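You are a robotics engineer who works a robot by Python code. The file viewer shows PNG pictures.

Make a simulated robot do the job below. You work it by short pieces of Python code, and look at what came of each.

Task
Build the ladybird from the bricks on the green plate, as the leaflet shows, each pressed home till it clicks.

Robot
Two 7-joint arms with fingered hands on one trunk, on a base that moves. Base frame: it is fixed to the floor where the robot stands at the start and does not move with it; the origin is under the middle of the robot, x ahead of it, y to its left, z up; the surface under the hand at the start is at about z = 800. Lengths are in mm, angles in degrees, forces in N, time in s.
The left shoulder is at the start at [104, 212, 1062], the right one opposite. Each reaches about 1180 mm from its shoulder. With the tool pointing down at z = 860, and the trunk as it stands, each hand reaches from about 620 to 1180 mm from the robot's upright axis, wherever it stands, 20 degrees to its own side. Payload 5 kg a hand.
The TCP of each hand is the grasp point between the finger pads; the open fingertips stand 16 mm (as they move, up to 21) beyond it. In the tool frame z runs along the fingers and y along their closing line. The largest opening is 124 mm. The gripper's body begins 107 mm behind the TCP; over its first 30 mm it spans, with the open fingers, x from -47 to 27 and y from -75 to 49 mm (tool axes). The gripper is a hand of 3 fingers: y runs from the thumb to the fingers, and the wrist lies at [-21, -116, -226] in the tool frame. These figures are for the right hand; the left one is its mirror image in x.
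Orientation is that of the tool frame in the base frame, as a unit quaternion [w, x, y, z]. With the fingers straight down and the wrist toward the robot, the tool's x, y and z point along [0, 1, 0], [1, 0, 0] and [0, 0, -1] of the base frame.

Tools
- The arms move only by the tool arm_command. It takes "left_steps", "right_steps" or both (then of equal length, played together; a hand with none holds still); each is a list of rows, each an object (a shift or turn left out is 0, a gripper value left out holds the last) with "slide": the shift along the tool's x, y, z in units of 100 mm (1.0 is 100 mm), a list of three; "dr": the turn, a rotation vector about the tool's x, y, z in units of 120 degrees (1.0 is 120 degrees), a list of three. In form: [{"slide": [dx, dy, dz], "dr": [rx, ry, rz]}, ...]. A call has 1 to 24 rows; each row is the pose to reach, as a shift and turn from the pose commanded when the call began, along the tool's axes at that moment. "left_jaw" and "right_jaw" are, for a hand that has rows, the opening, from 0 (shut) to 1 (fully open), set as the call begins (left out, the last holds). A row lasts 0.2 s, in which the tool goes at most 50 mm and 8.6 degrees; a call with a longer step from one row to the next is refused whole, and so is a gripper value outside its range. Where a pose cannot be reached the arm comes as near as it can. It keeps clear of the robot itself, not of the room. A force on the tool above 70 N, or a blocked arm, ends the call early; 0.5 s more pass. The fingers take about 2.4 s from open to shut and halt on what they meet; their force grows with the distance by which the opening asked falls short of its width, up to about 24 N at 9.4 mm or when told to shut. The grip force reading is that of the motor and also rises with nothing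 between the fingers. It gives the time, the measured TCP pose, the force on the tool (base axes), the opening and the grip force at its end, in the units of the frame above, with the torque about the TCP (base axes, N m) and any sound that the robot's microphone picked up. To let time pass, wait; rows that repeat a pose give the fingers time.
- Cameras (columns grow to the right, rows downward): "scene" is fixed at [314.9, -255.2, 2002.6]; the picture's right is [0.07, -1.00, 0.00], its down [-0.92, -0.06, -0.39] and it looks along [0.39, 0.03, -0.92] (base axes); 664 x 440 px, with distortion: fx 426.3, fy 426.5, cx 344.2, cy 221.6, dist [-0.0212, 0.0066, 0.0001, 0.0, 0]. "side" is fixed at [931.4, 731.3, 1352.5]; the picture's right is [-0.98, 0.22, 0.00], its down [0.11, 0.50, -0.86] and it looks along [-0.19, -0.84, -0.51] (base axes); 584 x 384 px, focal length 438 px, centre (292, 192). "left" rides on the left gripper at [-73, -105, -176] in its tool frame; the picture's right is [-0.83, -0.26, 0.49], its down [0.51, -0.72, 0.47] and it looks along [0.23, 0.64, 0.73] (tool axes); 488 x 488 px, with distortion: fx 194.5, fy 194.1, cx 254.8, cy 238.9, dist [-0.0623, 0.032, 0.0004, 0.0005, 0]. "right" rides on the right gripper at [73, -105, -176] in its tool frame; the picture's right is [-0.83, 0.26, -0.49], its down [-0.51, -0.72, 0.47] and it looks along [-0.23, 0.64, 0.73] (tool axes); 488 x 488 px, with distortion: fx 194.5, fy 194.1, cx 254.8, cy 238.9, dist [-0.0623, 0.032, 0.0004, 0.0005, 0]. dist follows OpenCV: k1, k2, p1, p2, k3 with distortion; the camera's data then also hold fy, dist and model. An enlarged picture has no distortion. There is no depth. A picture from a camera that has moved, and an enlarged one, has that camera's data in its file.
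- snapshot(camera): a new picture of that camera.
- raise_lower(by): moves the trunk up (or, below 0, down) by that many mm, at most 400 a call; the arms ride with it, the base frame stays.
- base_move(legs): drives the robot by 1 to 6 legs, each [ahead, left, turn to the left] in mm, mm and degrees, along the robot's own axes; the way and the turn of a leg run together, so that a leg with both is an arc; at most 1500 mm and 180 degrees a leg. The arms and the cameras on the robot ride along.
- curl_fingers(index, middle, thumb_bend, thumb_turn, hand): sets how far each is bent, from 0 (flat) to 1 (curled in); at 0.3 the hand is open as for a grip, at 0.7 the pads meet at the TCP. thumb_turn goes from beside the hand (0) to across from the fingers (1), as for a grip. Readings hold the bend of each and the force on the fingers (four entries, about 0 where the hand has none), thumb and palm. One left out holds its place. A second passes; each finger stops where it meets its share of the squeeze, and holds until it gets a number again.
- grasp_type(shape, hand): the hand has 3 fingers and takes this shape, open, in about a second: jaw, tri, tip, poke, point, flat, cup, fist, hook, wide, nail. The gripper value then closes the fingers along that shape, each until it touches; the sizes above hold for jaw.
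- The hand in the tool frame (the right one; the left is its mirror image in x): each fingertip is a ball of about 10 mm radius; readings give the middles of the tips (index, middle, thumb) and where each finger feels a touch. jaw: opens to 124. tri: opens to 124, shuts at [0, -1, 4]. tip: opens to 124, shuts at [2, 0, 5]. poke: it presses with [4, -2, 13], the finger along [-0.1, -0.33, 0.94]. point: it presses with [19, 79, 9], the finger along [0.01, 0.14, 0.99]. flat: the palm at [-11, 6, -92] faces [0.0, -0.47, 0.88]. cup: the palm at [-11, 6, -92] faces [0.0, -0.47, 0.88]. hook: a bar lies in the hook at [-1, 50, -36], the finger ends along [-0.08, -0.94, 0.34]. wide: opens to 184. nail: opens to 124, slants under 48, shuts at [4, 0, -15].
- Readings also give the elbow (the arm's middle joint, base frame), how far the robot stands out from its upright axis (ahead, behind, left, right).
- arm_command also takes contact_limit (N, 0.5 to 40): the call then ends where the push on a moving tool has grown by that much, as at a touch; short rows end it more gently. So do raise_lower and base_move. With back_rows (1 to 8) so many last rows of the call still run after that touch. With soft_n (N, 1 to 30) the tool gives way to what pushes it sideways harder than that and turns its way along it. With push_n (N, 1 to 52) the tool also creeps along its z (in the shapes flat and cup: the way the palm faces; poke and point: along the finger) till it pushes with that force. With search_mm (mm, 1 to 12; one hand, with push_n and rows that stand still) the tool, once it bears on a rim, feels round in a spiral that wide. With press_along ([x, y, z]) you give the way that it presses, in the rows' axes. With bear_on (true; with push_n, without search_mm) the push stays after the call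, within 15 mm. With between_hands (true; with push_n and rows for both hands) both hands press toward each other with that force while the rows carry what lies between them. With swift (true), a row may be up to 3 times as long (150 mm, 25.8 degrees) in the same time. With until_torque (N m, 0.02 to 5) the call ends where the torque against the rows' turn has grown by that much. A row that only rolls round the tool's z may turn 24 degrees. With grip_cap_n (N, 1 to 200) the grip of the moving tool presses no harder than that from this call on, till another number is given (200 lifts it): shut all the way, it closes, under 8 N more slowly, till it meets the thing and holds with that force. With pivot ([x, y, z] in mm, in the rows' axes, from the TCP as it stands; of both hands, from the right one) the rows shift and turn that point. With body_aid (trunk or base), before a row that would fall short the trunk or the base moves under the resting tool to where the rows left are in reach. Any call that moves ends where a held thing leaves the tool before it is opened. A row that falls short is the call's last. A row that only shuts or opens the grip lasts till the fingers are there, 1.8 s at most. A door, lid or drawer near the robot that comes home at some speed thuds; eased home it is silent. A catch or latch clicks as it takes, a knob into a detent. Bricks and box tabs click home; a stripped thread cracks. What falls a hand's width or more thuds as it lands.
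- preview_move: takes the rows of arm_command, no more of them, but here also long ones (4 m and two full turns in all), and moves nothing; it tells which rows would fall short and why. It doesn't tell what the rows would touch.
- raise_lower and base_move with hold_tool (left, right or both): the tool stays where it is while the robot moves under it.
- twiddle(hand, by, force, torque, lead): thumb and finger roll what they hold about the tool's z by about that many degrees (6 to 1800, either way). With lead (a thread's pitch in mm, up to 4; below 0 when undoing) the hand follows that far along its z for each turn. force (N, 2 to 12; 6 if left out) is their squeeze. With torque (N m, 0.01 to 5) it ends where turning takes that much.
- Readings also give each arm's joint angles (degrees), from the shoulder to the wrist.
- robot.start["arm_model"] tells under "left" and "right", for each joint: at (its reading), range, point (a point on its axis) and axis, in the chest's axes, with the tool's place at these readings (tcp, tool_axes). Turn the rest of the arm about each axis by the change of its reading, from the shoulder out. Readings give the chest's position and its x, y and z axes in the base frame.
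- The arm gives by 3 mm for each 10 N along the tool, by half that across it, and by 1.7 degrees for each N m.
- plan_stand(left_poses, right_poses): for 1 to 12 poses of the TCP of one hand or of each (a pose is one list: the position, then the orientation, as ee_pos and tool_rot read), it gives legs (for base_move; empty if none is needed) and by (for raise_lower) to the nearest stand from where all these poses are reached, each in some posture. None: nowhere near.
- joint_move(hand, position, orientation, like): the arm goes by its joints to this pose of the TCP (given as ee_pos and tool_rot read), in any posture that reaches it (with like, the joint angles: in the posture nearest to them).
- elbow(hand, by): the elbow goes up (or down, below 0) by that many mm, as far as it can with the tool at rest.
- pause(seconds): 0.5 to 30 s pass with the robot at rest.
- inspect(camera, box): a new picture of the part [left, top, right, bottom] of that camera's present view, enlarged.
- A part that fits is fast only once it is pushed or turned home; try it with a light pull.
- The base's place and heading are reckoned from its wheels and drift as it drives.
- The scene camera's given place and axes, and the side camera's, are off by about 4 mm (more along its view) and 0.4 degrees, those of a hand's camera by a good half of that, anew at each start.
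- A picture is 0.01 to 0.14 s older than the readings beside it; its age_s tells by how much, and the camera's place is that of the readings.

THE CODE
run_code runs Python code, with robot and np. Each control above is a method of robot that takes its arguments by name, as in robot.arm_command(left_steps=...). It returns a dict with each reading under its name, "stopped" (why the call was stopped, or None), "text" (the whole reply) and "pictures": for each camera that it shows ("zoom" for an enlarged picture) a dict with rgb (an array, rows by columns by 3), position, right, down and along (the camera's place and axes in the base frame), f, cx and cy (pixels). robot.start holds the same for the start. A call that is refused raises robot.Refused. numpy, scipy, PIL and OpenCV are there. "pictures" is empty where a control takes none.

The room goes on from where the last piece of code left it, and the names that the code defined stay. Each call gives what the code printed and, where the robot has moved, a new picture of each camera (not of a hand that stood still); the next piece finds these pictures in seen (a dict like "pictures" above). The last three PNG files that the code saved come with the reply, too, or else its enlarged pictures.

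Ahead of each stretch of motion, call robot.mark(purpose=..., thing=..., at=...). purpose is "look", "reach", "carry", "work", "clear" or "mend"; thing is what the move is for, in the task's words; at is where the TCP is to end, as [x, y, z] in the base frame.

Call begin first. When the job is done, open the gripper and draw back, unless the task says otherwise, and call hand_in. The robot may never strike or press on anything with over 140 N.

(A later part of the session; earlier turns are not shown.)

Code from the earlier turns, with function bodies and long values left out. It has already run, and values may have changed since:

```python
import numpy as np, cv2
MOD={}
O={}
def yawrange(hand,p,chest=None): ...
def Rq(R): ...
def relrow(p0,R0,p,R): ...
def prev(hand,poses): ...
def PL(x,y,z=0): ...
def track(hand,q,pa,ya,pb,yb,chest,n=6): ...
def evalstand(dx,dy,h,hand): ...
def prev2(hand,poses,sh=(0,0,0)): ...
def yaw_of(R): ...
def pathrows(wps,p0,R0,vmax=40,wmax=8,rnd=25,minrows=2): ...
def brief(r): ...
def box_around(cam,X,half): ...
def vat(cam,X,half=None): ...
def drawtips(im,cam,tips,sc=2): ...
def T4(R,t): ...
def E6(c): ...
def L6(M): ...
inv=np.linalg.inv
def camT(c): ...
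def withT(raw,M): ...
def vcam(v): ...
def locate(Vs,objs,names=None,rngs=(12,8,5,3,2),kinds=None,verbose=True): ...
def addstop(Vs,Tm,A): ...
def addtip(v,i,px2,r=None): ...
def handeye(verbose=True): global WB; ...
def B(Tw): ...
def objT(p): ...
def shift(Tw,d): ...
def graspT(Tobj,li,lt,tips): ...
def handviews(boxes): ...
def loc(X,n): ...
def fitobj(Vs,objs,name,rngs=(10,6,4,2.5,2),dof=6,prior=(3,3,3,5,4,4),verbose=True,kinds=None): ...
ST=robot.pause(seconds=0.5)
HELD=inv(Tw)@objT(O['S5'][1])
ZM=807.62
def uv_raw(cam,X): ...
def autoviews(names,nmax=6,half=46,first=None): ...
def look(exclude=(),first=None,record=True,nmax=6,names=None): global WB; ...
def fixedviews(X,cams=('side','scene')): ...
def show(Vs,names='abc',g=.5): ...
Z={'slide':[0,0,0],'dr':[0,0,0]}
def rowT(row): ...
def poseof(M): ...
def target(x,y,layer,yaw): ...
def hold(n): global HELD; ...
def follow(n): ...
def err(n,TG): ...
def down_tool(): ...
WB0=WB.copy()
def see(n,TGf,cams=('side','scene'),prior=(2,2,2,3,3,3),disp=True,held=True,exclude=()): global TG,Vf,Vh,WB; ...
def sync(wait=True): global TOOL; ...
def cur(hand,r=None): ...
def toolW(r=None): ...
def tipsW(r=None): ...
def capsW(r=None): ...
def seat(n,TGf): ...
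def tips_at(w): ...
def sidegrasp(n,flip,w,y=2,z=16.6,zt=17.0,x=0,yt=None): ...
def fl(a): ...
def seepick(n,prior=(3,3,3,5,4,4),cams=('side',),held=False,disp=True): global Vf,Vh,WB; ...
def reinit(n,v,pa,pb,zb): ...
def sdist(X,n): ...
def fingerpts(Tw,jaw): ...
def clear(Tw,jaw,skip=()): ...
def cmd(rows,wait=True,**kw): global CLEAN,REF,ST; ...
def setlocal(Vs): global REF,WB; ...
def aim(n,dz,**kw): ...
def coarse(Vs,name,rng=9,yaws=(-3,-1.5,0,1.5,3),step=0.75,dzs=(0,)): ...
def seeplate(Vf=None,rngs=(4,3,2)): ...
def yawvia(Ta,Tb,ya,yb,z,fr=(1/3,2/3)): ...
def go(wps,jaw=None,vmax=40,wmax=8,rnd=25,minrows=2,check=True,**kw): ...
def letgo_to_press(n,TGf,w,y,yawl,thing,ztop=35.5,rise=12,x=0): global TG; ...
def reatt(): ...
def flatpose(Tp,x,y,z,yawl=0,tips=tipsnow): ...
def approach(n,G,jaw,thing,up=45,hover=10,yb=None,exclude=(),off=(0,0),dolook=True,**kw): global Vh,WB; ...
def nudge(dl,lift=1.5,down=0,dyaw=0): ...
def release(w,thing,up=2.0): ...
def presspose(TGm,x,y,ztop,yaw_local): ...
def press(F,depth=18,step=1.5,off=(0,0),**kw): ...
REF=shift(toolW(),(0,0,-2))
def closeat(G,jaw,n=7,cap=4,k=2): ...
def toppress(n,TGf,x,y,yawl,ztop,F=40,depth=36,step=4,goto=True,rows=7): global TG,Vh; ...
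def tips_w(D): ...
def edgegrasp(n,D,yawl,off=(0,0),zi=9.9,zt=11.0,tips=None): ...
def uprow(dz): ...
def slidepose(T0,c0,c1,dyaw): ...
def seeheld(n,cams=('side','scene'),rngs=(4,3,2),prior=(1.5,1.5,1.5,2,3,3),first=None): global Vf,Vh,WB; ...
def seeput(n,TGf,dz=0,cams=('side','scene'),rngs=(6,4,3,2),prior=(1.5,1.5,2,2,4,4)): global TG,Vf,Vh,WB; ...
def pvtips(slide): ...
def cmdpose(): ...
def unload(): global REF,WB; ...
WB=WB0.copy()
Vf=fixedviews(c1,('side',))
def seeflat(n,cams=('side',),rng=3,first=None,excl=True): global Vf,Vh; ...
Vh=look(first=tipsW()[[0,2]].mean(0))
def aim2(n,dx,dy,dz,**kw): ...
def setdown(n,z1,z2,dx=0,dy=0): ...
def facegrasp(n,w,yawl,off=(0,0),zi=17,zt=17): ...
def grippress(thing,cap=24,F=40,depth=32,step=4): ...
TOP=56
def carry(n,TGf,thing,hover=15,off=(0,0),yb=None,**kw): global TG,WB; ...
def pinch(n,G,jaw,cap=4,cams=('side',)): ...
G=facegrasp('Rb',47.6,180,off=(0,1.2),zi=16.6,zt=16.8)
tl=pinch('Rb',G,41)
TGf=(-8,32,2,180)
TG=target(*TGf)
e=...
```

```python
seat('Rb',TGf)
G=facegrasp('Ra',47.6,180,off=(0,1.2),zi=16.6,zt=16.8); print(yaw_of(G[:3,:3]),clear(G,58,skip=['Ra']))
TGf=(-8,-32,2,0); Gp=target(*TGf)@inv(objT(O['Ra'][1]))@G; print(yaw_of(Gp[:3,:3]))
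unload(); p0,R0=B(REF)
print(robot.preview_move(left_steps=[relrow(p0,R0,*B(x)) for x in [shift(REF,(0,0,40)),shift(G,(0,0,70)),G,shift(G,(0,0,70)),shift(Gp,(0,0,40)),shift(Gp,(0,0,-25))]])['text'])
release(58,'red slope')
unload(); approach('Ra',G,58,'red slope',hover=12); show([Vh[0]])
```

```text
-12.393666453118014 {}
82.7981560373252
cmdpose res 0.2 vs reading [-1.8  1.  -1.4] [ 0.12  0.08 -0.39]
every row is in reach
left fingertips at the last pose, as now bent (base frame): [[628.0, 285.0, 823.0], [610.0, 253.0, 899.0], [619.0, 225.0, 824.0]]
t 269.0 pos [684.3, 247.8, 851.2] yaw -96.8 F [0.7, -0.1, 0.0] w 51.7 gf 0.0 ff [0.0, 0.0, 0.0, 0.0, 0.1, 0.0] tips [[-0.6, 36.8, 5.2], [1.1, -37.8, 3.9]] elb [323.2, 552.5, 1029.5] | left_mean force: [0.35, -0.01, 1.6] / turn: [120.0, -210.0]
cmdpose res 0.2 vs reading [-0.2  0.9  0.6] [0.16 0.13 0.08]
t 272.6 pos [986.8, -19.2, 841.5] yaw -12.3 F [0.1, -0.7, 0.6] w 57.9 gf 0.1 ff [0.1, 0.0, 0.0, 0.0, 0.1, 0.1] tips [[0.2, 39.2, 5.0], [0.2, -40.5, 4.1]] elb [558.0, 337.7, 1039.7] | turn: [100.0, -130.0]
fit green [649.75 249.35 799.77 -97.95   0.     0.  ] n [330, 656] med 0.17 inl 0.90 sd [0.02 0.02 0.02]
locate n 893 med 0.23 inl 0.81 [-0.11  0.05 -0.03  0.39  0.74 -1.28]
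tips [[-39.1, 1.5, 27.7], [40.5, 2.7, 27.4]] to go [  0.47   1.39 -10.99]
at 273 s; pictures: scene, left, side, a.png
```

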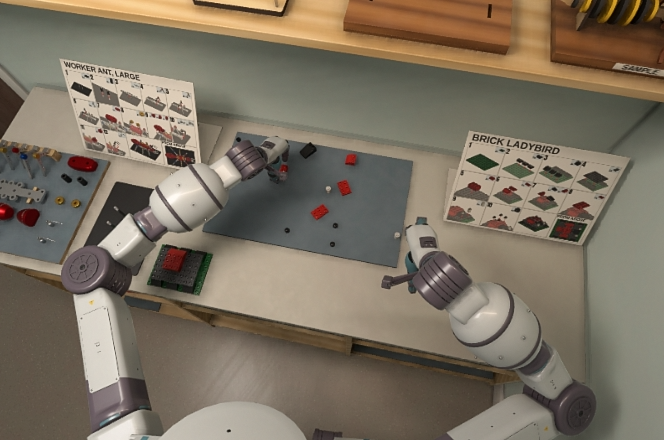

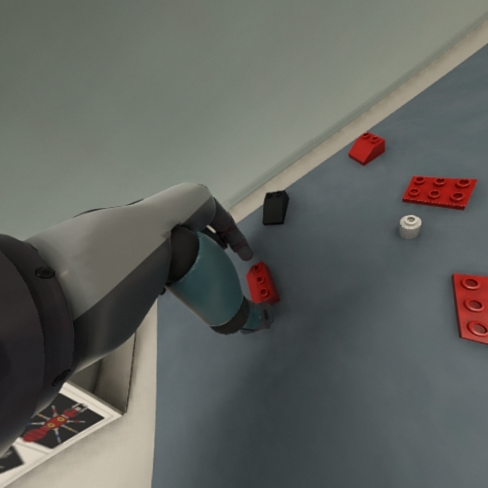

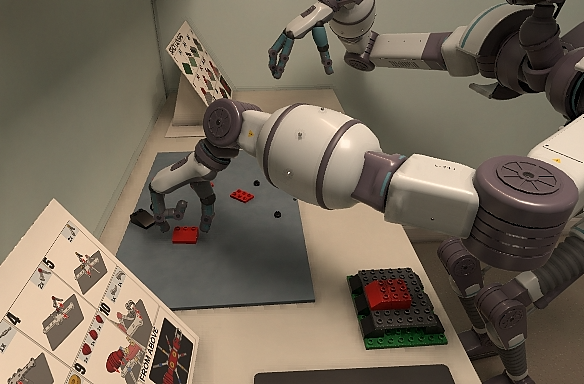

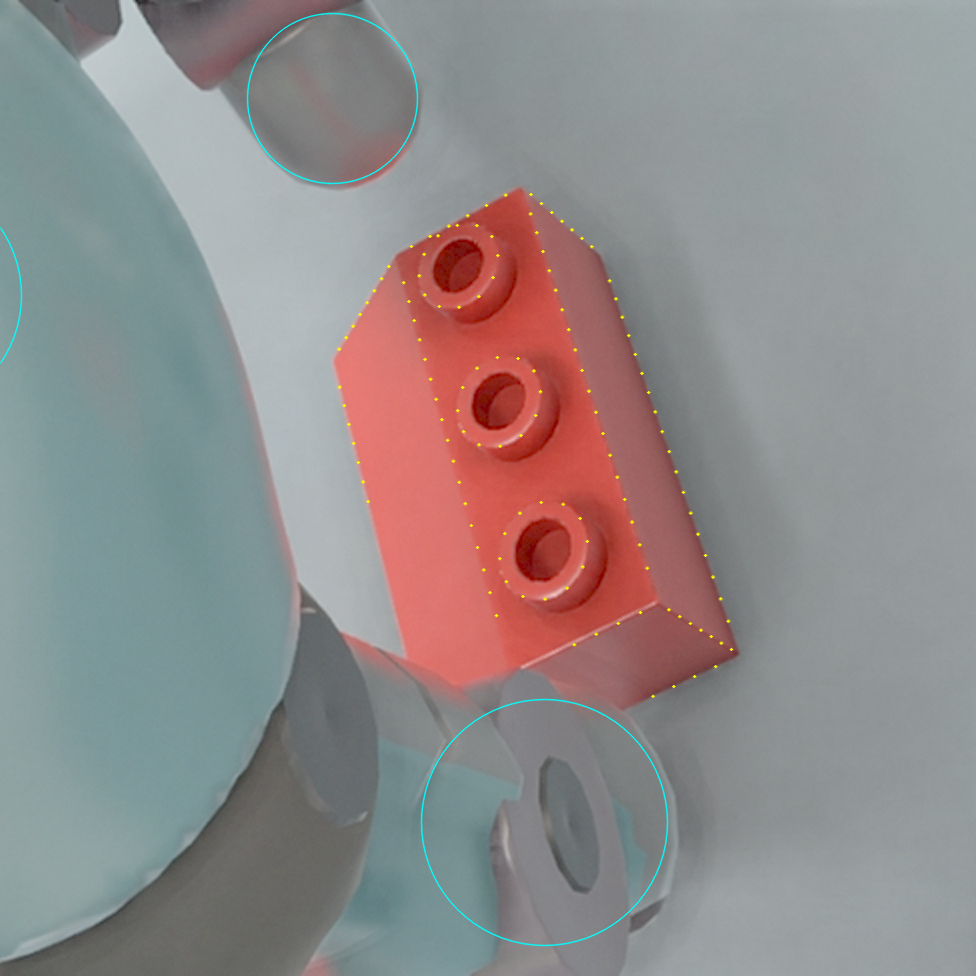

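```python
G=facegrasp('Ra',47.6,180,off=(0,1.3),zi=16.9,zt=16.9)
tl=pinch('Ra',G,41)
assert ST['left_finger forces'][0]>2 and np.abs(tl[:,2]-17).max()<2 and np.abs(tl[:,1]-1).max()<2.2
r=carry('Ra',TGf,'red slope',hover=12,off=(0,-4))
seeplate(); TG=target(*TGf); seeheld('Ra',rngs=(8,6,4,3,2)); print('ERR',err('Ra',TG)); show([Vh[0],Vf[0]])
```

```text
t 273.6 pos [987.0, -16.5, 831.5] yaw -12.3 F [-0.6, -0.3, -0.2] w 57.9 gf 0.0 ff [0.0, 0.0, 0.0, 0.0, 0.0, 0.1] tips [[0.2, 39.2, 5.0], [0.2, -40.5, 4.1]] elb [557.5, 338.2, 1040.7] | turn: [100.0, -130.0]
t 274.9 pos [987.0, -16.5, 831.4] yaw -12.3 F [1.4, -0.2, 0.1] w 44.3 gf 4.1 ff [3.6, 0.1, 0.1, 0.0, 3.6, 0.0] tips [[-1.4, 29.9, 5.0], [0.3, -34.1, 3.0]] elb [557.5, 338.2, 1040.7] | left_mean force: [-0.14, 0.03, 0.21] / left_touch: [[-1.5, 21.7, 4.6], -, [-0.9, -24.6, 3.1]] / turn: [100.0, -130.0]
locate n 617 med 0.36 inl 0.77 [-0.23  0.03  0.08 -1.04  0.79 -0.23]
fit Ra [984.6  -11.19 807.62 166.48   0.     0.  ] n [151, 136] med 0.44 inl 0.61 sd [0.04 0.03 0.11]
tips [[-30.9, 0.7, 17.2], [33.2, 0.3, 18.3]]
cmdpose res 0.1 vs reading [-0.3  2.1  1.5] [ 0.25 -0.11 -0.15]
t 278.5 pos [619.0, 257.8, 864.8] yaw 83.1 F [-1.2, -0.5, -0.9] w 42.7 gf 3.8 ff [3.7, 0.0, 0.1, 0.0, 3.6, 0.0] tips [[-1.4, 29.9, 5.0], [-0.2, -34.0, 3.7]] elb [368.3, 522.4, 1149.0] | left_touch: [[-0.7, 21.8, 5.2], -, [-0.5, -24.8, 4.9]] / turn: [310.0, -30.0]
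fit green [649.74 249.36 799.77 -97.96   0.     0.  ] n [323, 524] med 0.18 inl 0.90 sd [0.02 0.03 0.02]
locate n 3342 med 0.38 inl 0.73 [ 0.16  0.03 -0.02  1.64  1.81 -0.18]
fit Ra [616.28 261.1  842.33 -98.36   0.53  -0.21] n [157, 136] med 0.25 inl 0.91 sd [0.05 0.06 0.05 0.1  0.14 0.14]
tips [[-31.2, 0.3, 16.7], [32.7, 0.7, 17.5]]
ERR [ 1.01 -2.76 10.56 -0.4   0.14  0.55]
at 279 s; pictures: scene, left, side, a.png, b.png
```

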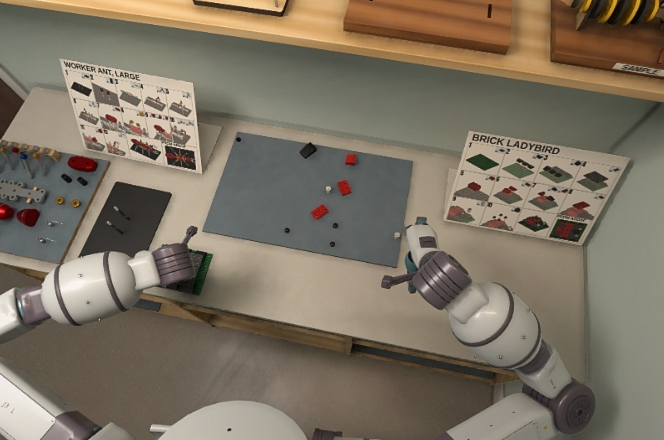

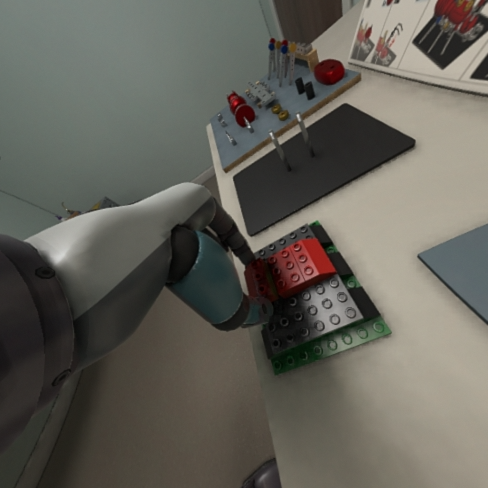

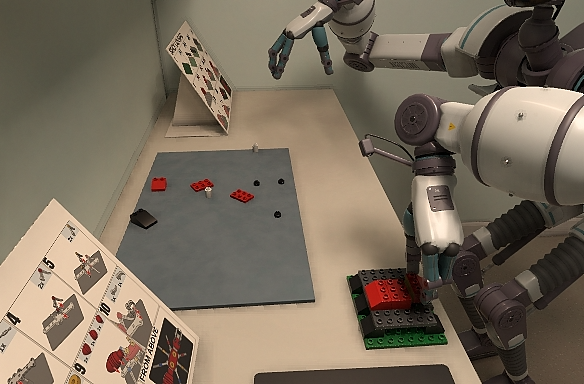

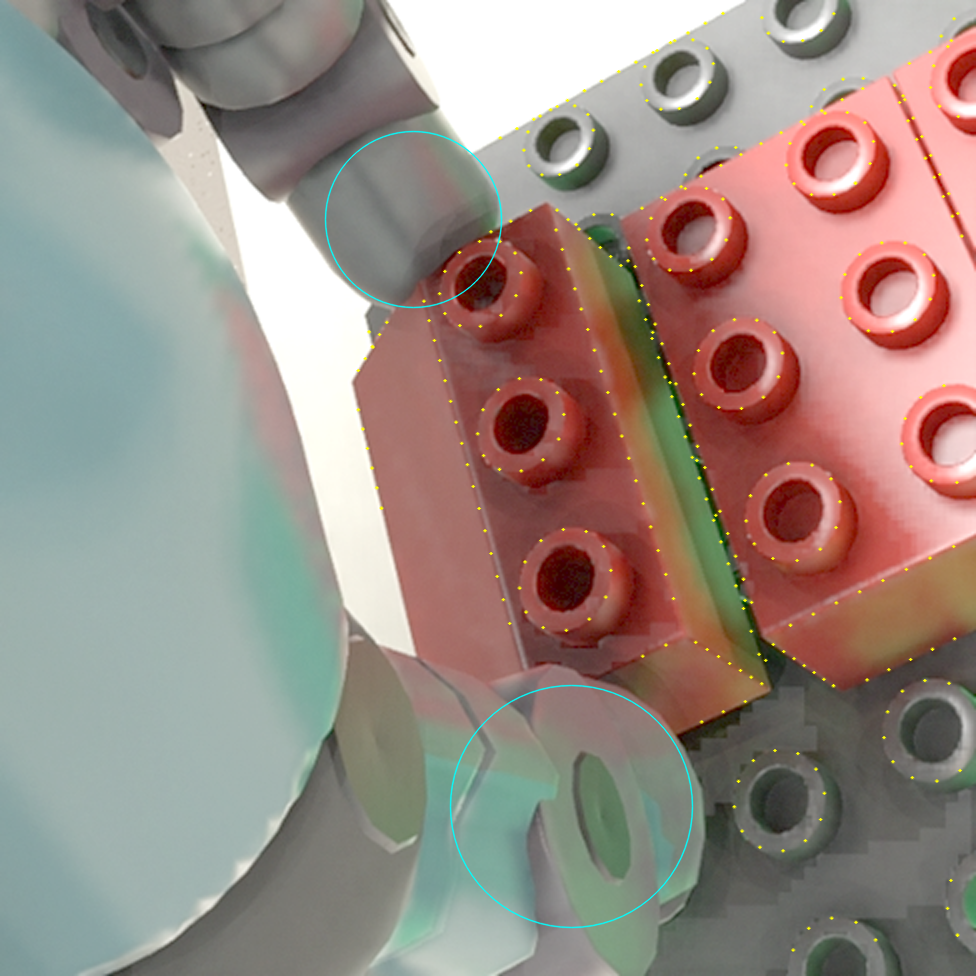

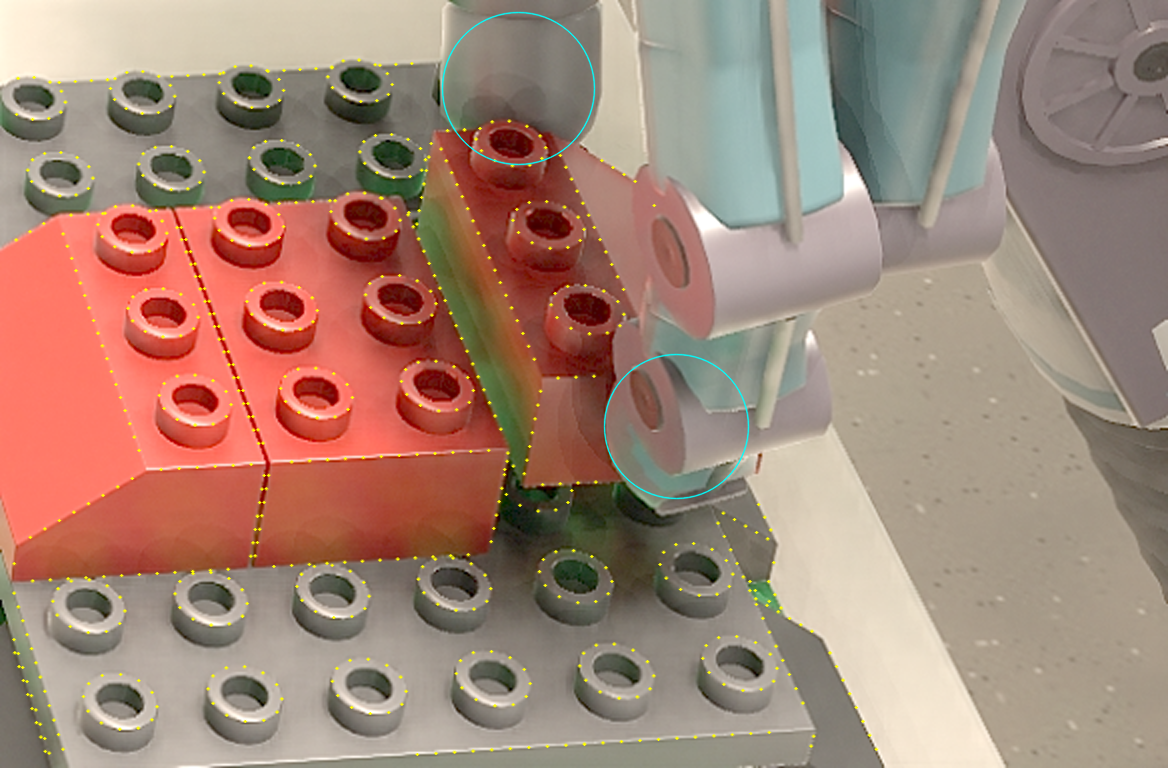

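```python
def check(n,TGf,**kw):
    global TG
    seeplate(); TG=target(*TGf); seeheld(n,**kw); e=err(n,TG); print('ERR',e); return e
def settle(n,TGf,z1=7.5,dy=0.2,dx=0,tol=.38):
    setdown(n,z1,2.5,dx=dx,dy=dy); e=check(n,TGf)
    for k in range(2):
        if np.abs(e[:2]).max()<tol and e[2]<3.95 and abs(e[3])<1.2: return True
        if np.abs(e[:2]).max()>2.5: return False
        F=ST['left_contact_force'][2]
        nudge(-e[:2]*1.05,lift=0.6+0.55*max(F,0),down=max(0.3,e[2]-3.0) if F<2.5 else 0.2,dyaw=-e[3] if abs(e[3])>.5 else 0); e=check(n,TGf)
    return np.abs(e[:2]).max()<tol and e[2]<3.95
if settle('Ra',TGf):
    r=grippress('red slope',cap=24,F=38)
    e=seeput('Ra',TGf,0.3)
show([Vh[0],Vf[0]])
```

```text
t 279.4 pos [621.5, 258.3, 858.6] yaw 83.6 F [0.2, 0.5, 0.5] w 42.7 gf 3.4 ff [3.8, 0.0, 0.0, 0.0, 3.7, 0.0] tips [[-1.4, 29.9, 5.0], [-0.2, -34.0, 3.7]] elb [365.9, 527.4, 1143.7] | left_touch: [[-1.1, 22.1, 4.6], -, [0.4, -24.6, 4.2]] / turn: [310.0, -30.0]
fit green [649.65 249.07 799.77 -97.87   0.     0.  ] n [328, 545] med 0.18 inl 0.90 sd [0.02 0.03 0.02]
locate n 3367 med 0.41 inl 0.71 [-0.04 -0.14  0.05  1.07  0.72 -0.85]
fit Ra [618.9  261.45 835.42 -97.89   0.11   0.27] n [134, 131] med 0.19 inl 0.93 sd [0.06 0.07 0.05 0.1  0.14 0.17]
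tips [[-31.1, 0.4, 16.4], [32.8, 0.8, 17.4]]
ERR [-0.05 -0.16  3.65 -0.02 -0.29  0.07]
t 280.2 pos [621.3, 260.6, 856.1] yaw 83.6 F [-0.4, 0.1, 3.1] w 41.1 gf 24.3 ff [22.0, 0.0, 0.0, 0.1, 21.7, 0.0] tips [[-1.1, 29.0, 5.6], [-0.2, -33.0, 2.7]] elb [368.2, 524.2, 1143.5] | left_touch: [[-1.0, 22.2, 5.9], -, [-0.2, -24.7, 2.5]] / turn: [310.0, -30.0]
t 282.1 pos [623.3, 258.9, 852.7] yaw 83.8 F [0.7, 1.4, 7.1] w 41.4 gf 23.7 ff [24.3, 0.0, 0.0, 0.0, 22.7, 0.0] tips [[-1.1, 29.0, 5.6], [0.7, -31.6, 3.6]] elb [369.1, 526.4, 1141.0] STOPPED:stopped in row 7 (left hand): force | left_touch: [[-1.2, 22.6, 5.4], -, [0.2, -24.9, 2.7]] / turn: [310.0, -30.0] / heard: click
fit green [651.85 250.01 799.77 -97.47   0.     0.  ] n [296, 515] med 0.18 inl 0.92 sd [0.02 0.03 0.02]
locate n 3344 med 0.39 inl 0.73 [-0.01 -0.14  0.02 -0.23  0.63 -1.44]
fit Ra [620.98 262.18 831.77 -97.45   0.12   0.32] n [129, 124] med 0.19 inl 0.93 sd [0.07 0.08 0.05 0.11 0.16 0.19]
ERR [-0.05 -0.2  -0.    0.02 -0.33  0.08] tips [[-29.6, 0.2, 14.6], [31.0, -0.4, 16.4]]
at 282 s; pictures: scene, left, side, a.png, b.png
```

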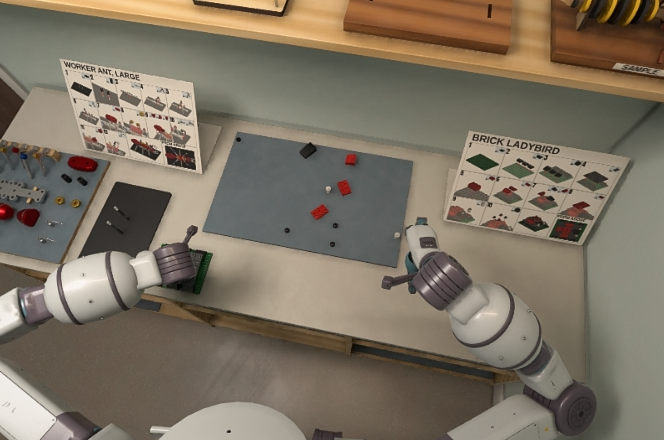

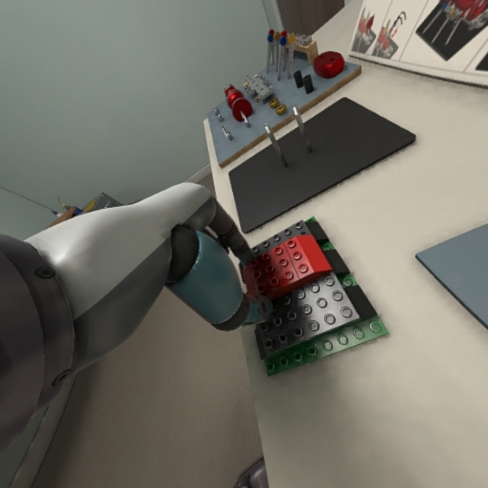

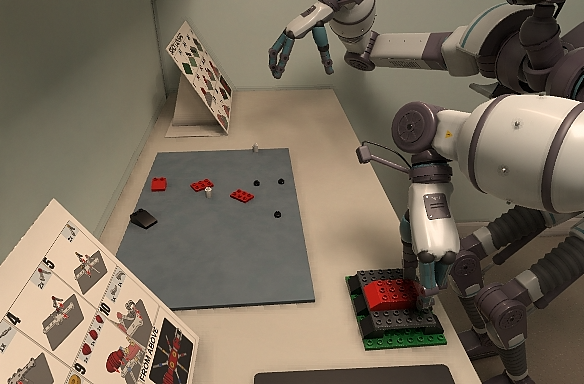

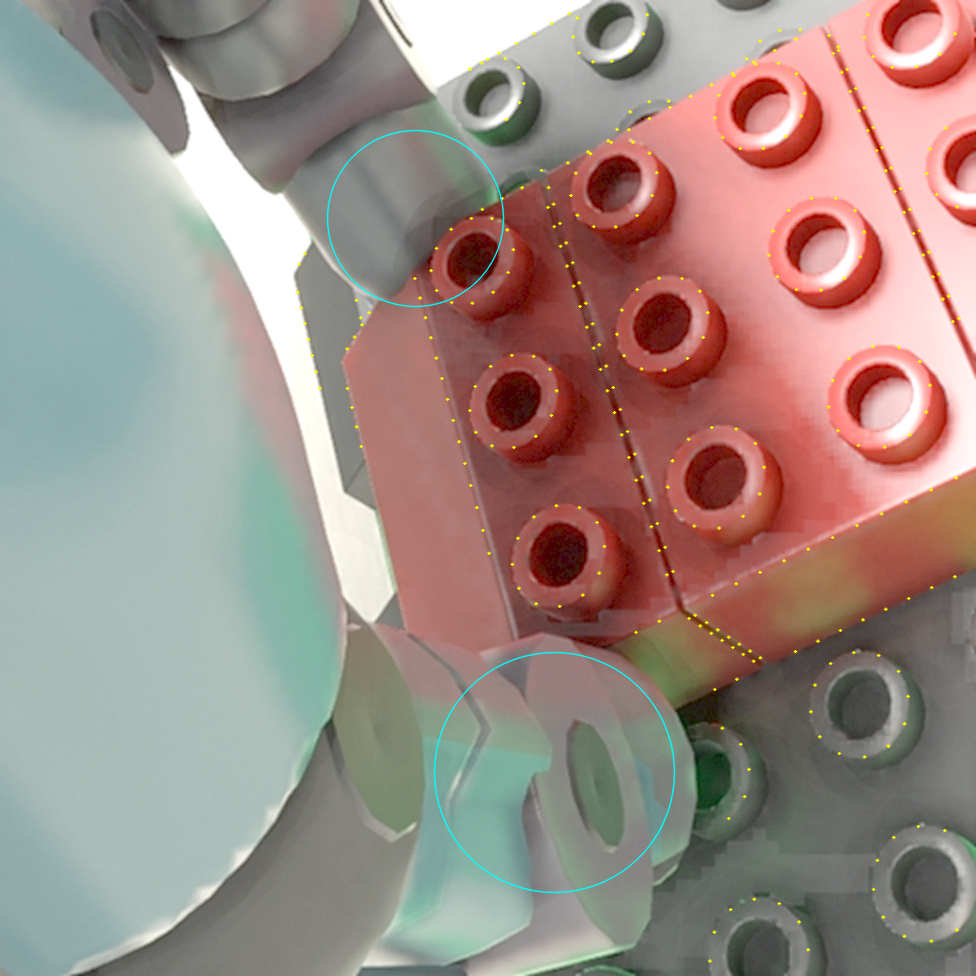

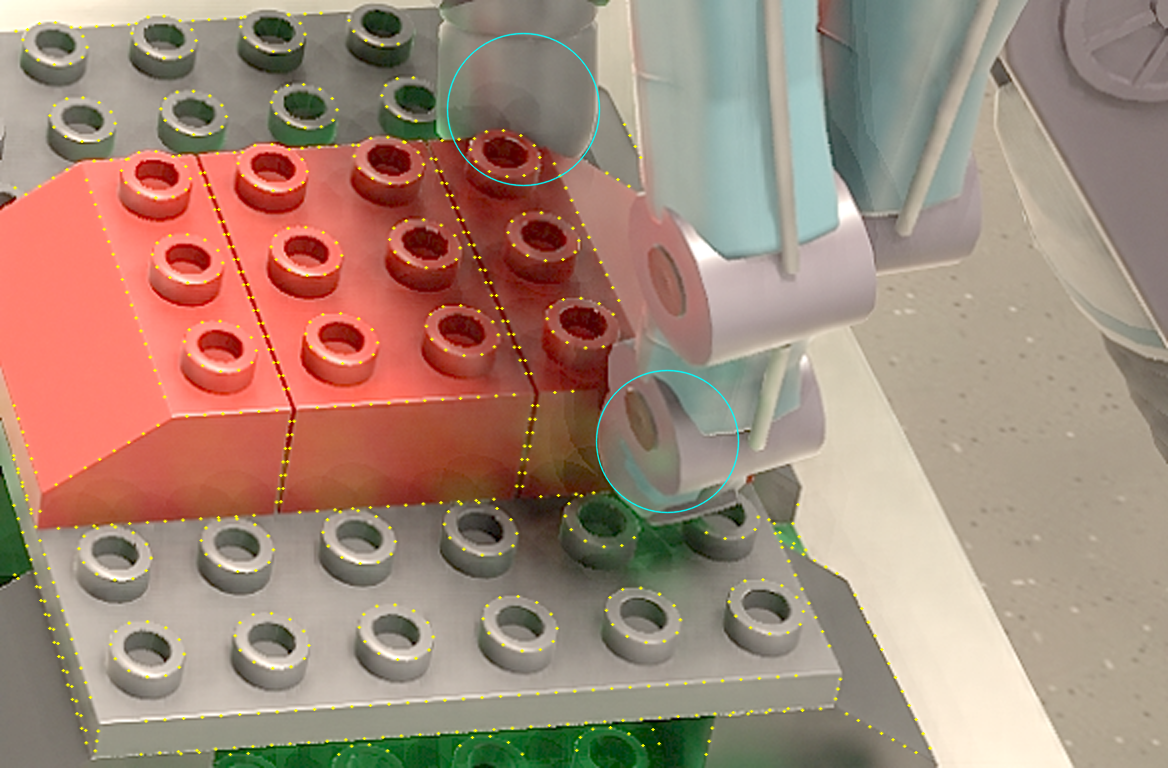

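```python
seat('Ra',TGf)
G=facegrasp('R22',31.6,180,off=(0,1.2),zi=16.9,zt=16.9); print(yaw_of(G[:3,:3]),clear(G,42,skip=['R22']))
release(56,'red slope')
unload(); Tw=REF
robot.mark(purpose='reach',thing='red slope',at=fl(B(G)[0]))
WB=WB0.copy(); go([B(shift(Tw,(0,0,22)))],vmax=22,minrows=1,check=False) if False else None
def approach(n,G,jaw,thing,up=45,hover=10,yb=None,exclude=(),off=(0,0),dolook=True,late=False,**kw):
    global WB,Vh
    Tw=REF if REF is not None else toolW(); WB=WB0.copy(); zt=max(Tw[2,3]+30,G[2,3]+up,O['green'][1][2]+TOP+45)
    robot.mark(purpose='reach',thing=thing,at=fl(B(G)[0]))
    via=yawvia(Tw,G,yb[0],yb[1],zt) if yb else []
    w=[B(shift(Tw,(off[0],off[1],zt-Tw[2,3])))]+[B(v) for v in via]+[B(shift(G,(0,0,zt-G[2,3]))),B(shift(G,(0,0,hover)))]
    go(w,jaw=None if late else jaw/124,**kw); seeplate()
    if dolook: Vh=look(first=O[n][1][:3]+[0,0,MOD[O[n][0]]['H']*.7],exclude=exclude)
    print('tips',loc(tipsW(),n)[[0,2]].round(1).tolist(),'to go',G[:3,3]-toolW()[:3,3])
approach('R22',G,42,'red slope',hover=12,late=True); show([Vh[0]])
```

```text
-5.70359172499944 {}
t 283.2 pos [622.1, 258.9, 851.2] yaw 83.6 F [0.0, -0.5, -0.6] w 54.3 gf 0.0 ff [0.0, 0.1, 0.0, 0.0, 0.1, 0.0] tips [[0.3, 37.3, 5.0], [-0.1, -39.8, 4.0]] elb [369.1, 526.4, 1141.0] | left_mean force: [0.36, 0.14, 0.81] / turn: [310.0, -30.0]
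cmdpose res 0.2 vs reading [-1.   0.6  1.9] [ 0.06  0.11 -0.1 ]
t 287.9 pos [1045.9, -237.3, 839.3] yaw -5.6 F [0.0, -0.2, 0.0] w 55.7 gf 0.0 ff [0.0, 0.0, 0.0, 0.1, 0.0, 0.0] tips [[0.3, 37.3, 5.0], [0.3, -38.4, 2.6]] elb [616.9, 107.0, 1105.1] | turn: [60.0, -50.0]
fit green [650.3  249.8  799.77 -97.53   0.     0.  ] n [337, 383] med 0.28 inl 0.78 sd [0.03 0.03 0.03]
locate n 667 med 0.27 inl 0.85 [ 0.03 -0.03  0.09 -0.07  1.67  0.48]
tips [[-37.1, -1.5, 27.0], [38.6, 1.2, 27.2]] to go [ 0.08 -0.42 -9.35]
at 288 s; pictures: scene, left, side, a.png
```

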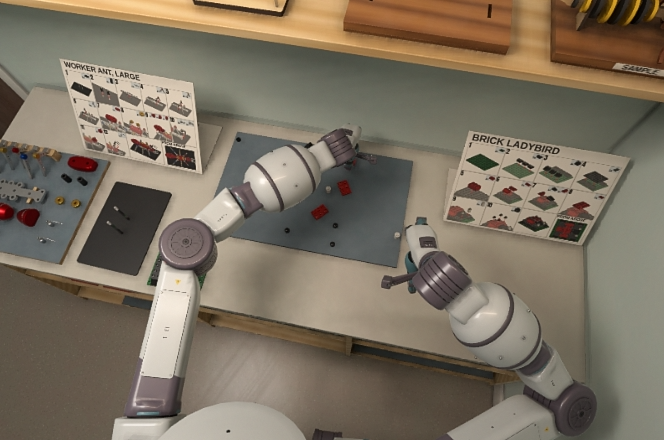

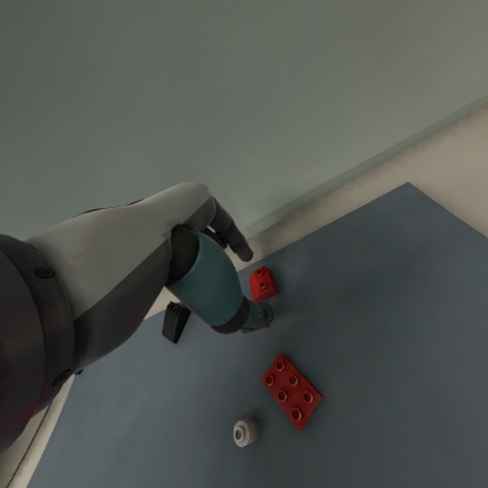

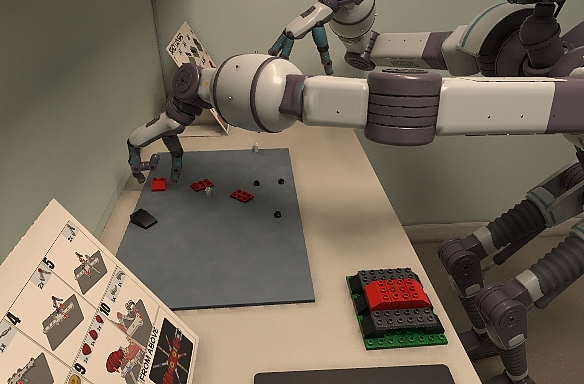

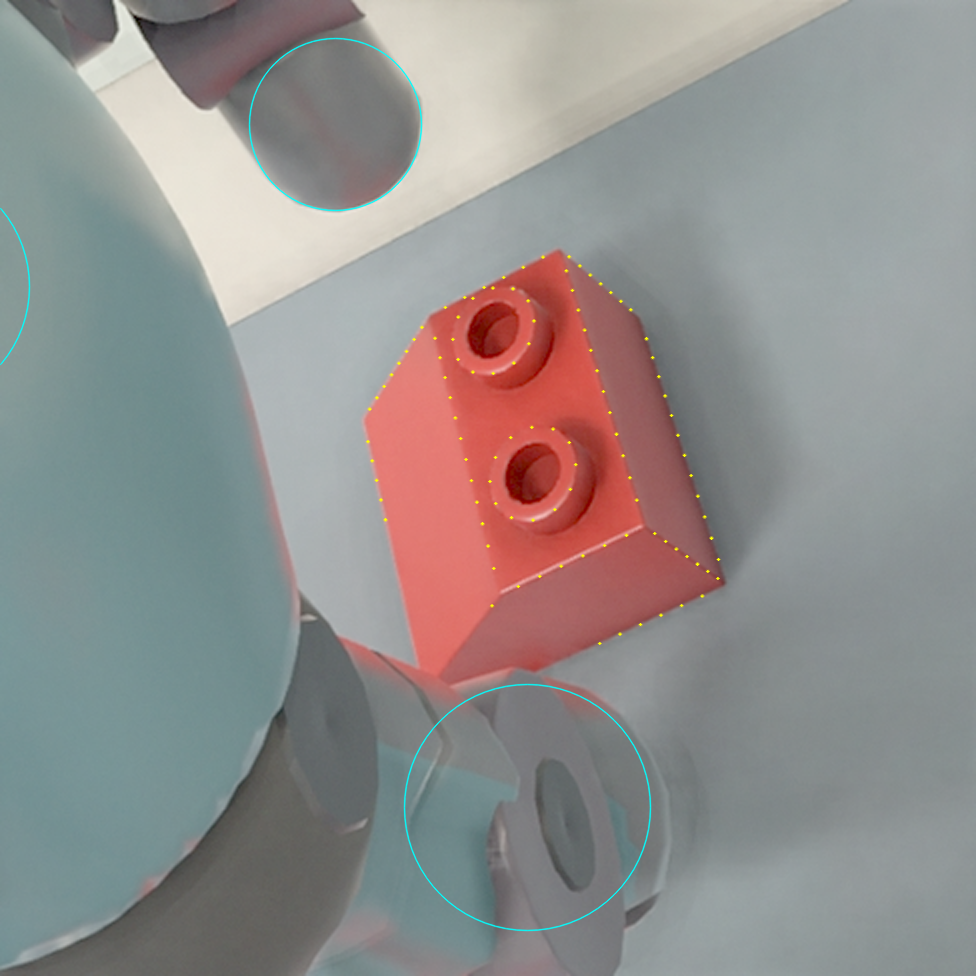

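```python
G=facegrasp('R22',31.6,180,off=(0,1.5),zi=16.7,zt=16.7)
closeat(G,25,n=9,k=2)
seeflat('R22',first=tipsW()[[0,2]].mean(0)); hold('R22'); tl=loc(tipsW(),'R22')[[0,2]]
assert ST['left_finger forces'][0]>2 and np.abs(tl[:,2]-17).max()<2 and np.abs(tl[:,1]-1).max()<2.2
TGf=(-48,0,2,-90)
r=carry('R22',TGf,'red slope',hover=12,off=(0,-4))
e=check('R22',TGf,rngs=(8,6,4,3,2)); show([Vh[0],Vf[0]])
```

```text
t 289.7 pos [1046.6, -240.2, 830.2] yaw -5.7 F [0.5, -0.6, -0.3] w 29.1 gf 3.8 ff [3.1, 0.1, 0.1, 0.0, 3.0, 0.0] tips [[-0.9, 21.9, 5.3], [-0.3, -25.9, 3.3]] elb [613.6, 103.2, 1099.5] | left_mean force: [-0.14, 0.04, 0.03] / left_touch: [[-1.0, 15.0, 5.3], -, [-0.5, -17.6, 4.2]] / turn: [60.0, -50.0]
locate n 550 med 0.28 inl 0.80 [ 0.02 -0.04  0.02 -0.87  0.99  0.22]
fit R22 [1046.06 -231.67  807.62  171.63    0.      0.  ] n [94, 113] med 0.43 inl 0.63 sd [0.05 0.04 0.19]
tips [[-22.8, 1.7, 17.1], [25.0, 3.4, 17.7]]
Traceback (most recent call last):
  File "code142", line 5, in <module>
    assert ST['left_finger forces'][0]>2 and np.abs(tl[:,2]-17).max()<2 and np.abs(tl[:,1]-1).max()<2.2
           ^^^^^^^^^^^^^^^^^^^^^^^^^^^^^^^^^^^^^^^^^^^^^^^^^^^^^^^^^^^^^^^^^^^^^^^^^^^^^^^^^^^^^^^^^^^^
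AssertionError
at 290 s; pictures: scene, left, side, 2108_zoom.png, 2109_zoom.png, 2110_zoom.png
```

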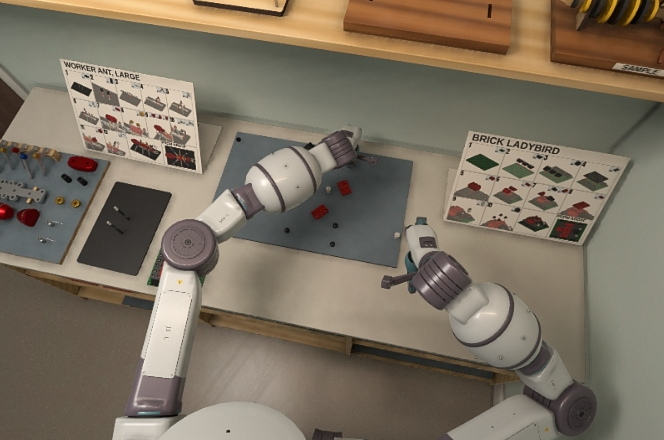

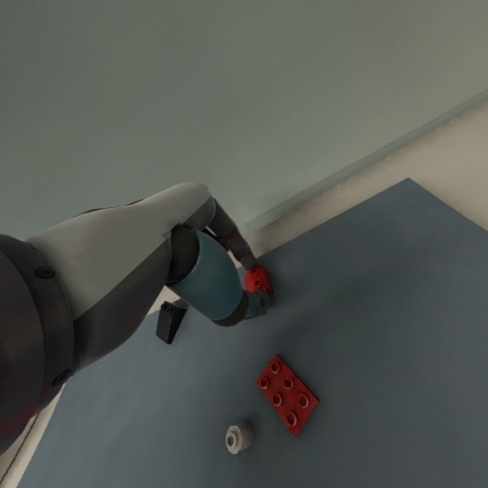

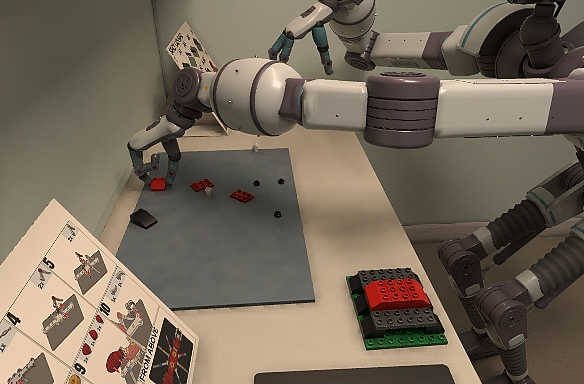

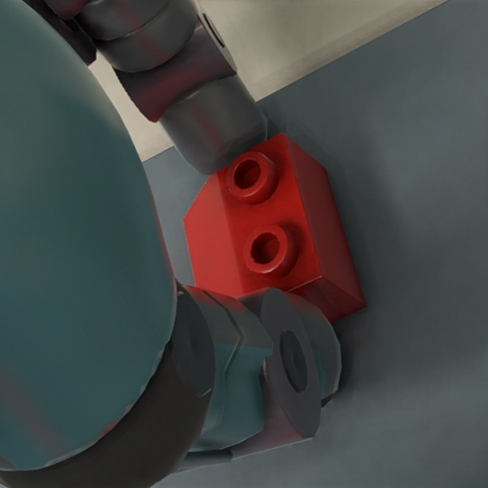

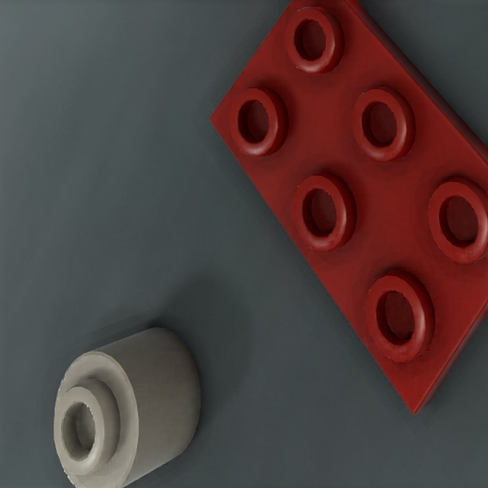

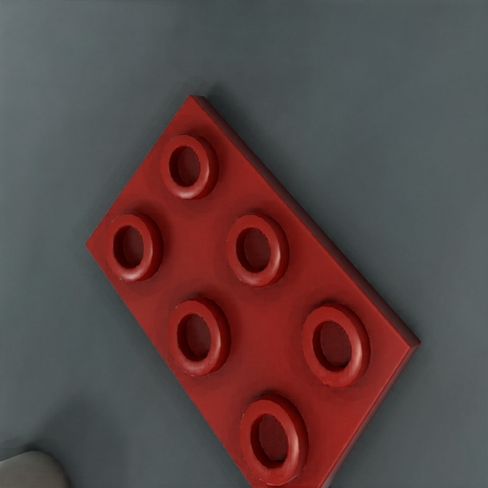

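```python
TGf=(-48,0,2,-90)
r=carry('R22',TGf,'red slope',hover=12,off=(0,-4))
e=check('R22',TGf,rngs=(8,6,4,3,2)); show([Vh[0],Vf[0]])
```

```text
cmdpose res 0.3 vs reading [-1.4  1.6  2. ] [-0.03  0.29 -0.1 ]
t 294.1 pos [658.8, 294.6, 864.8] yaw -4.6 F [-0.5, -0.4, 0.2] w 29.0 gf 4.2 ff [2.9, 0.0, 0.0, 0.0, 2.9, 0.0] tips [[-0.9, 21.9, 5.3], [-0.3, -25.9, 3.3]] elb [178.8, 587.5, 1075.0] | left_touch: [[-1.0, 14.8, 5.5], -, [0.1, -17.1, 3.5]] / turn: [210.0, -120.0]
fit green [650.38 249.8  799.77 -97.47   0.     0.  ] n [316, 618] med 0.19 inl 0.89 sd [0.02 0.02 0.02]
locate n 3874 med 0.29 inl 0.88 [ 0.01  0.02  0.04  0.85 -0.52 -0.41]
fit R22 [655.98 300.75 842.25 172.38   0.14  -0.31] n [106, 64, 106] med 0.20 inl 0.89 sd [0.06 0.06 0.05 0.14 0.17 0.19]
tips [[-23.0, 1.7, 16.4], [24.8, 3.5, 17.2]]
ERR [ 1.07 -3.25 10.48 -0.15 -0.17  0.29]
at 294 s; pictures: scene, left, side, a.png, b.png
```

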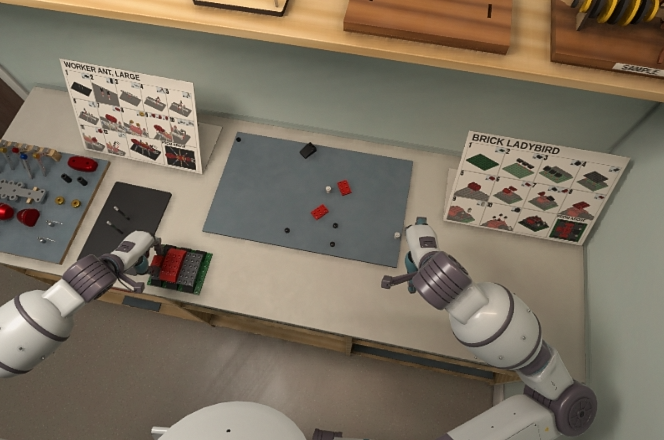

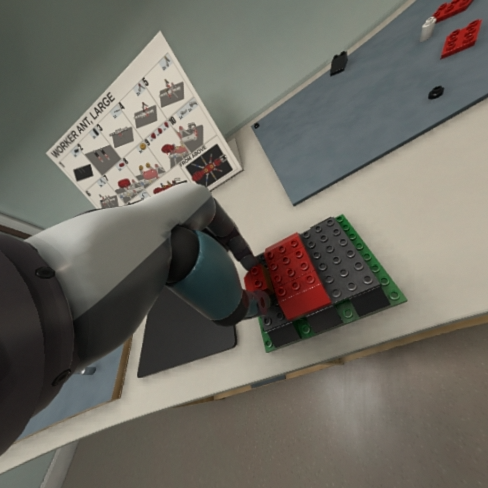

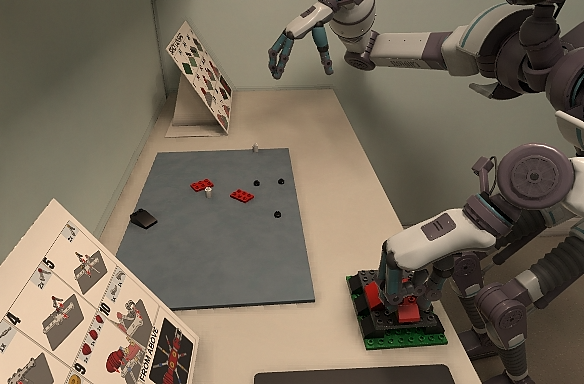

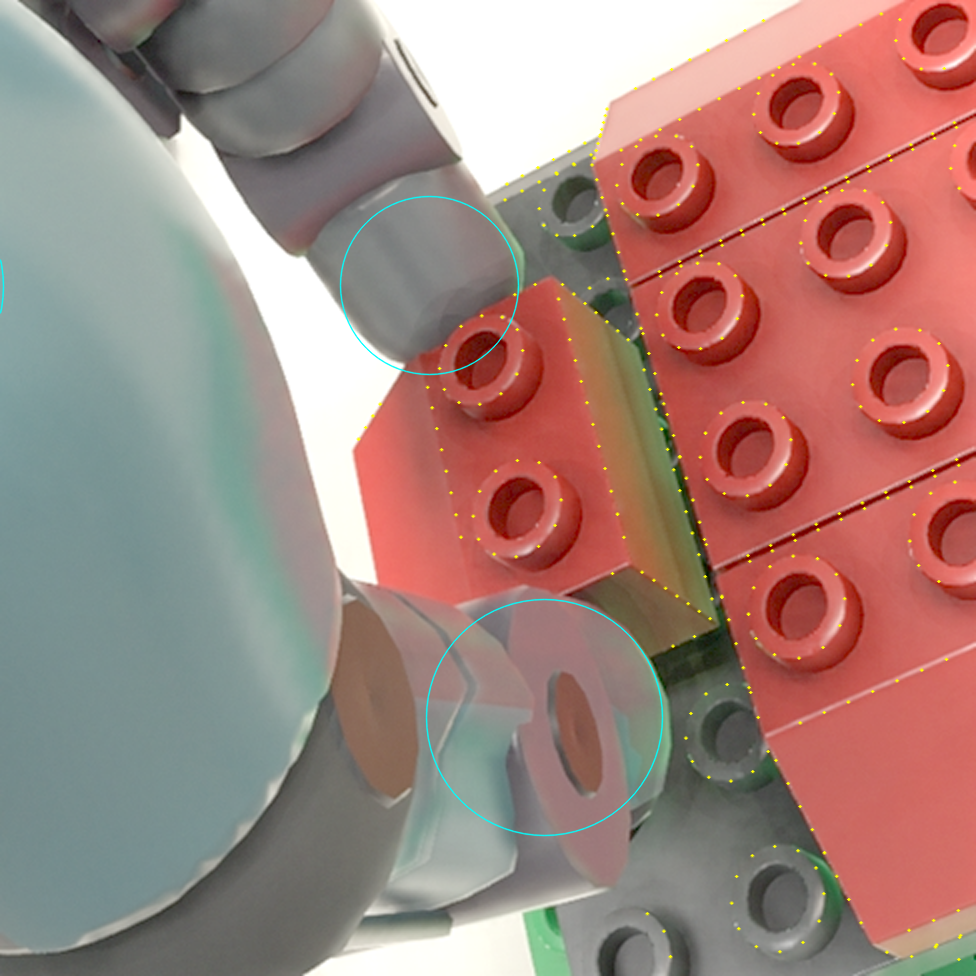

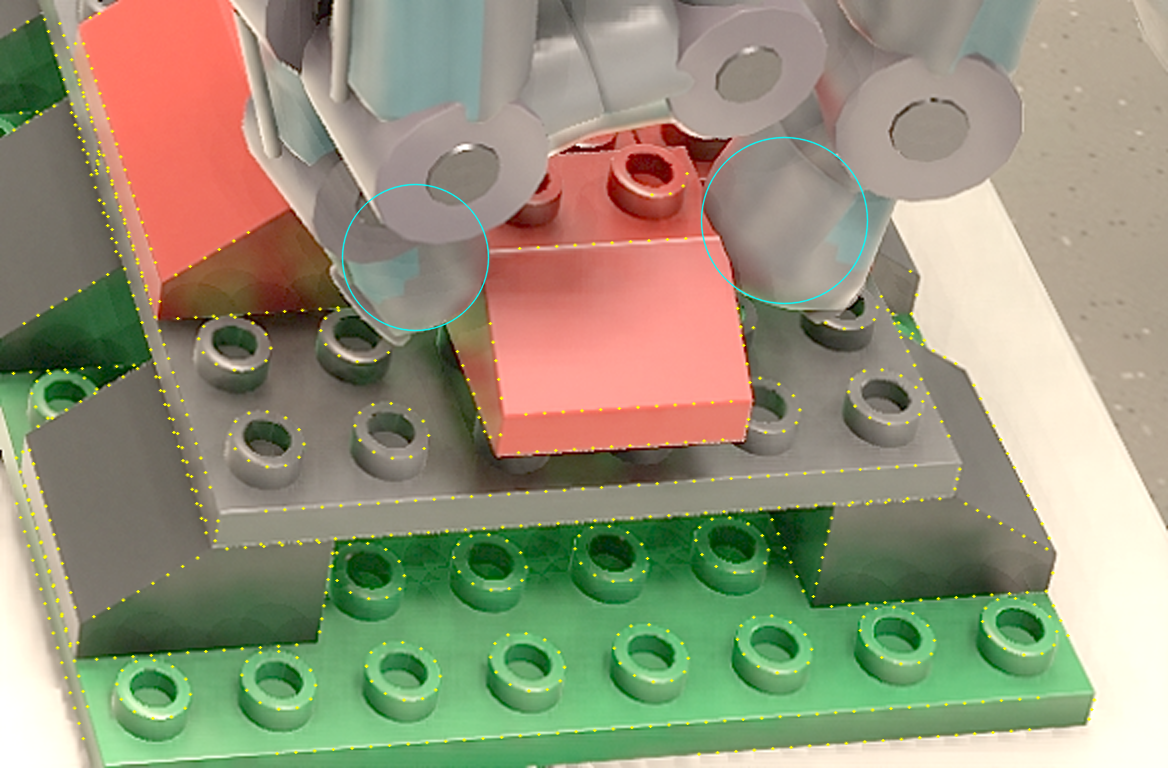

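```python
if settle('R22',TGf):
    r=grippress('red slope',cap=22,F=34)
    e=seeput('R22',TGf,0.3)
show([Vh[0],Vf[0]])
```

```text
t 295.1 pos [659.7, 290.2, 858.6] yaw -4.6 F [0.6, 0.6, 0.9] w 29.0 gf 4.4 ff [3.1, 0.0, 0.0, 0.0, 3.1, 0.1] tips [[-0.9, 21.9, 5.3], [-0.3, -25.9, 3.3]] elb [186.5, 587.4, 1077.4] | left_touch: [[-0.9, 15.0, 5.1], -, [0.1, -17.8, 4.2]] / turn: [210.0, -120.0]
fit green [650.21 249.73 799.77 -97.4    0.     0.  ] n [313, 604] med 0.19 inl 0.91 sd [0.02 0.02 0.02]
locate n 3586 med 0.30 inl 0.88 [-0.1   0.02  0.05  0.97  0.47  0.25]
fit R22 [656.36 297.2  835.47 172.49   0.9   -0.17] n [77, 63, 95] med 0.21 inl 0.90 sd [0.07 0.1  0.05 0.17 0.25 0.21]
tips [[-23.0, 1.8, 16.3], [24.9, 3.5, 17.3]]
ERR [ 0.02  0.14  3.7  -0.11 -0.91  0.06]
t 296.0 pos [659.8, 289.8, 856.5] yaw -4.6 F [-0.6, 0.6, 3.5] w 26.6 gf 21.8 ff [19.3, 0.1, 0.1, 0.1, 20.4, 0.0] tips [[-1.8, 21.4, 4.3], [-0.8, -25.2, 2.6]] elb [185.9, 586.6, 1076.8] | left_touch: [[-2.0, 14.7, 4.6], -, [-0.7, -17.3, 2.7]] / turn: [210.0, -120.0]
t 297.8 pos [661.8, 290.7, 853.1] yaw -4.6 F [1.9, 1.1, 5.6] w 26.3 gf 22.3 ff [22.0, 0.0, 0.0, 0.0, 20.4, 0.1] tips [[-1.8, 21.4, 4.3], [0.1, -23.7, 2.8]] elb [186.9, 585.3, 1077.6] STOPPED:stopped in row 7 (left hand): force | left_touch: [[-2.4, 14.6, 4.8], -, [0.2, -17.1, 3.2]] / turn: [210.0, -120.0] / heard: click
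fit green [652.45 249.43 799.77 -97.99   0.     0.  ] n [308, 595] med 0.20 inl 0.88 sd [0.02 0.02 0.02]
locate n 3696 med 0.30 inl 0.87 [-0.06  0.15  0.14 -0.04 -0.02 -1.38]
fit R22 [659.12 296.85 831.91 171.98   0.01  -0.06] n [68, 63, 86] med 0.24 inl 0.96 sd [0.08 0.1  0.05 0.18 0.27 0.23]
ERR [-0.02  0.11  0.14 -0.03 -0.02  0.06] tips [[-22.5, 2.6, 16.4], [22.7, 3.3, 17.0]]
at 298 s; pictures: scene, left, side, a.png, b.png
```

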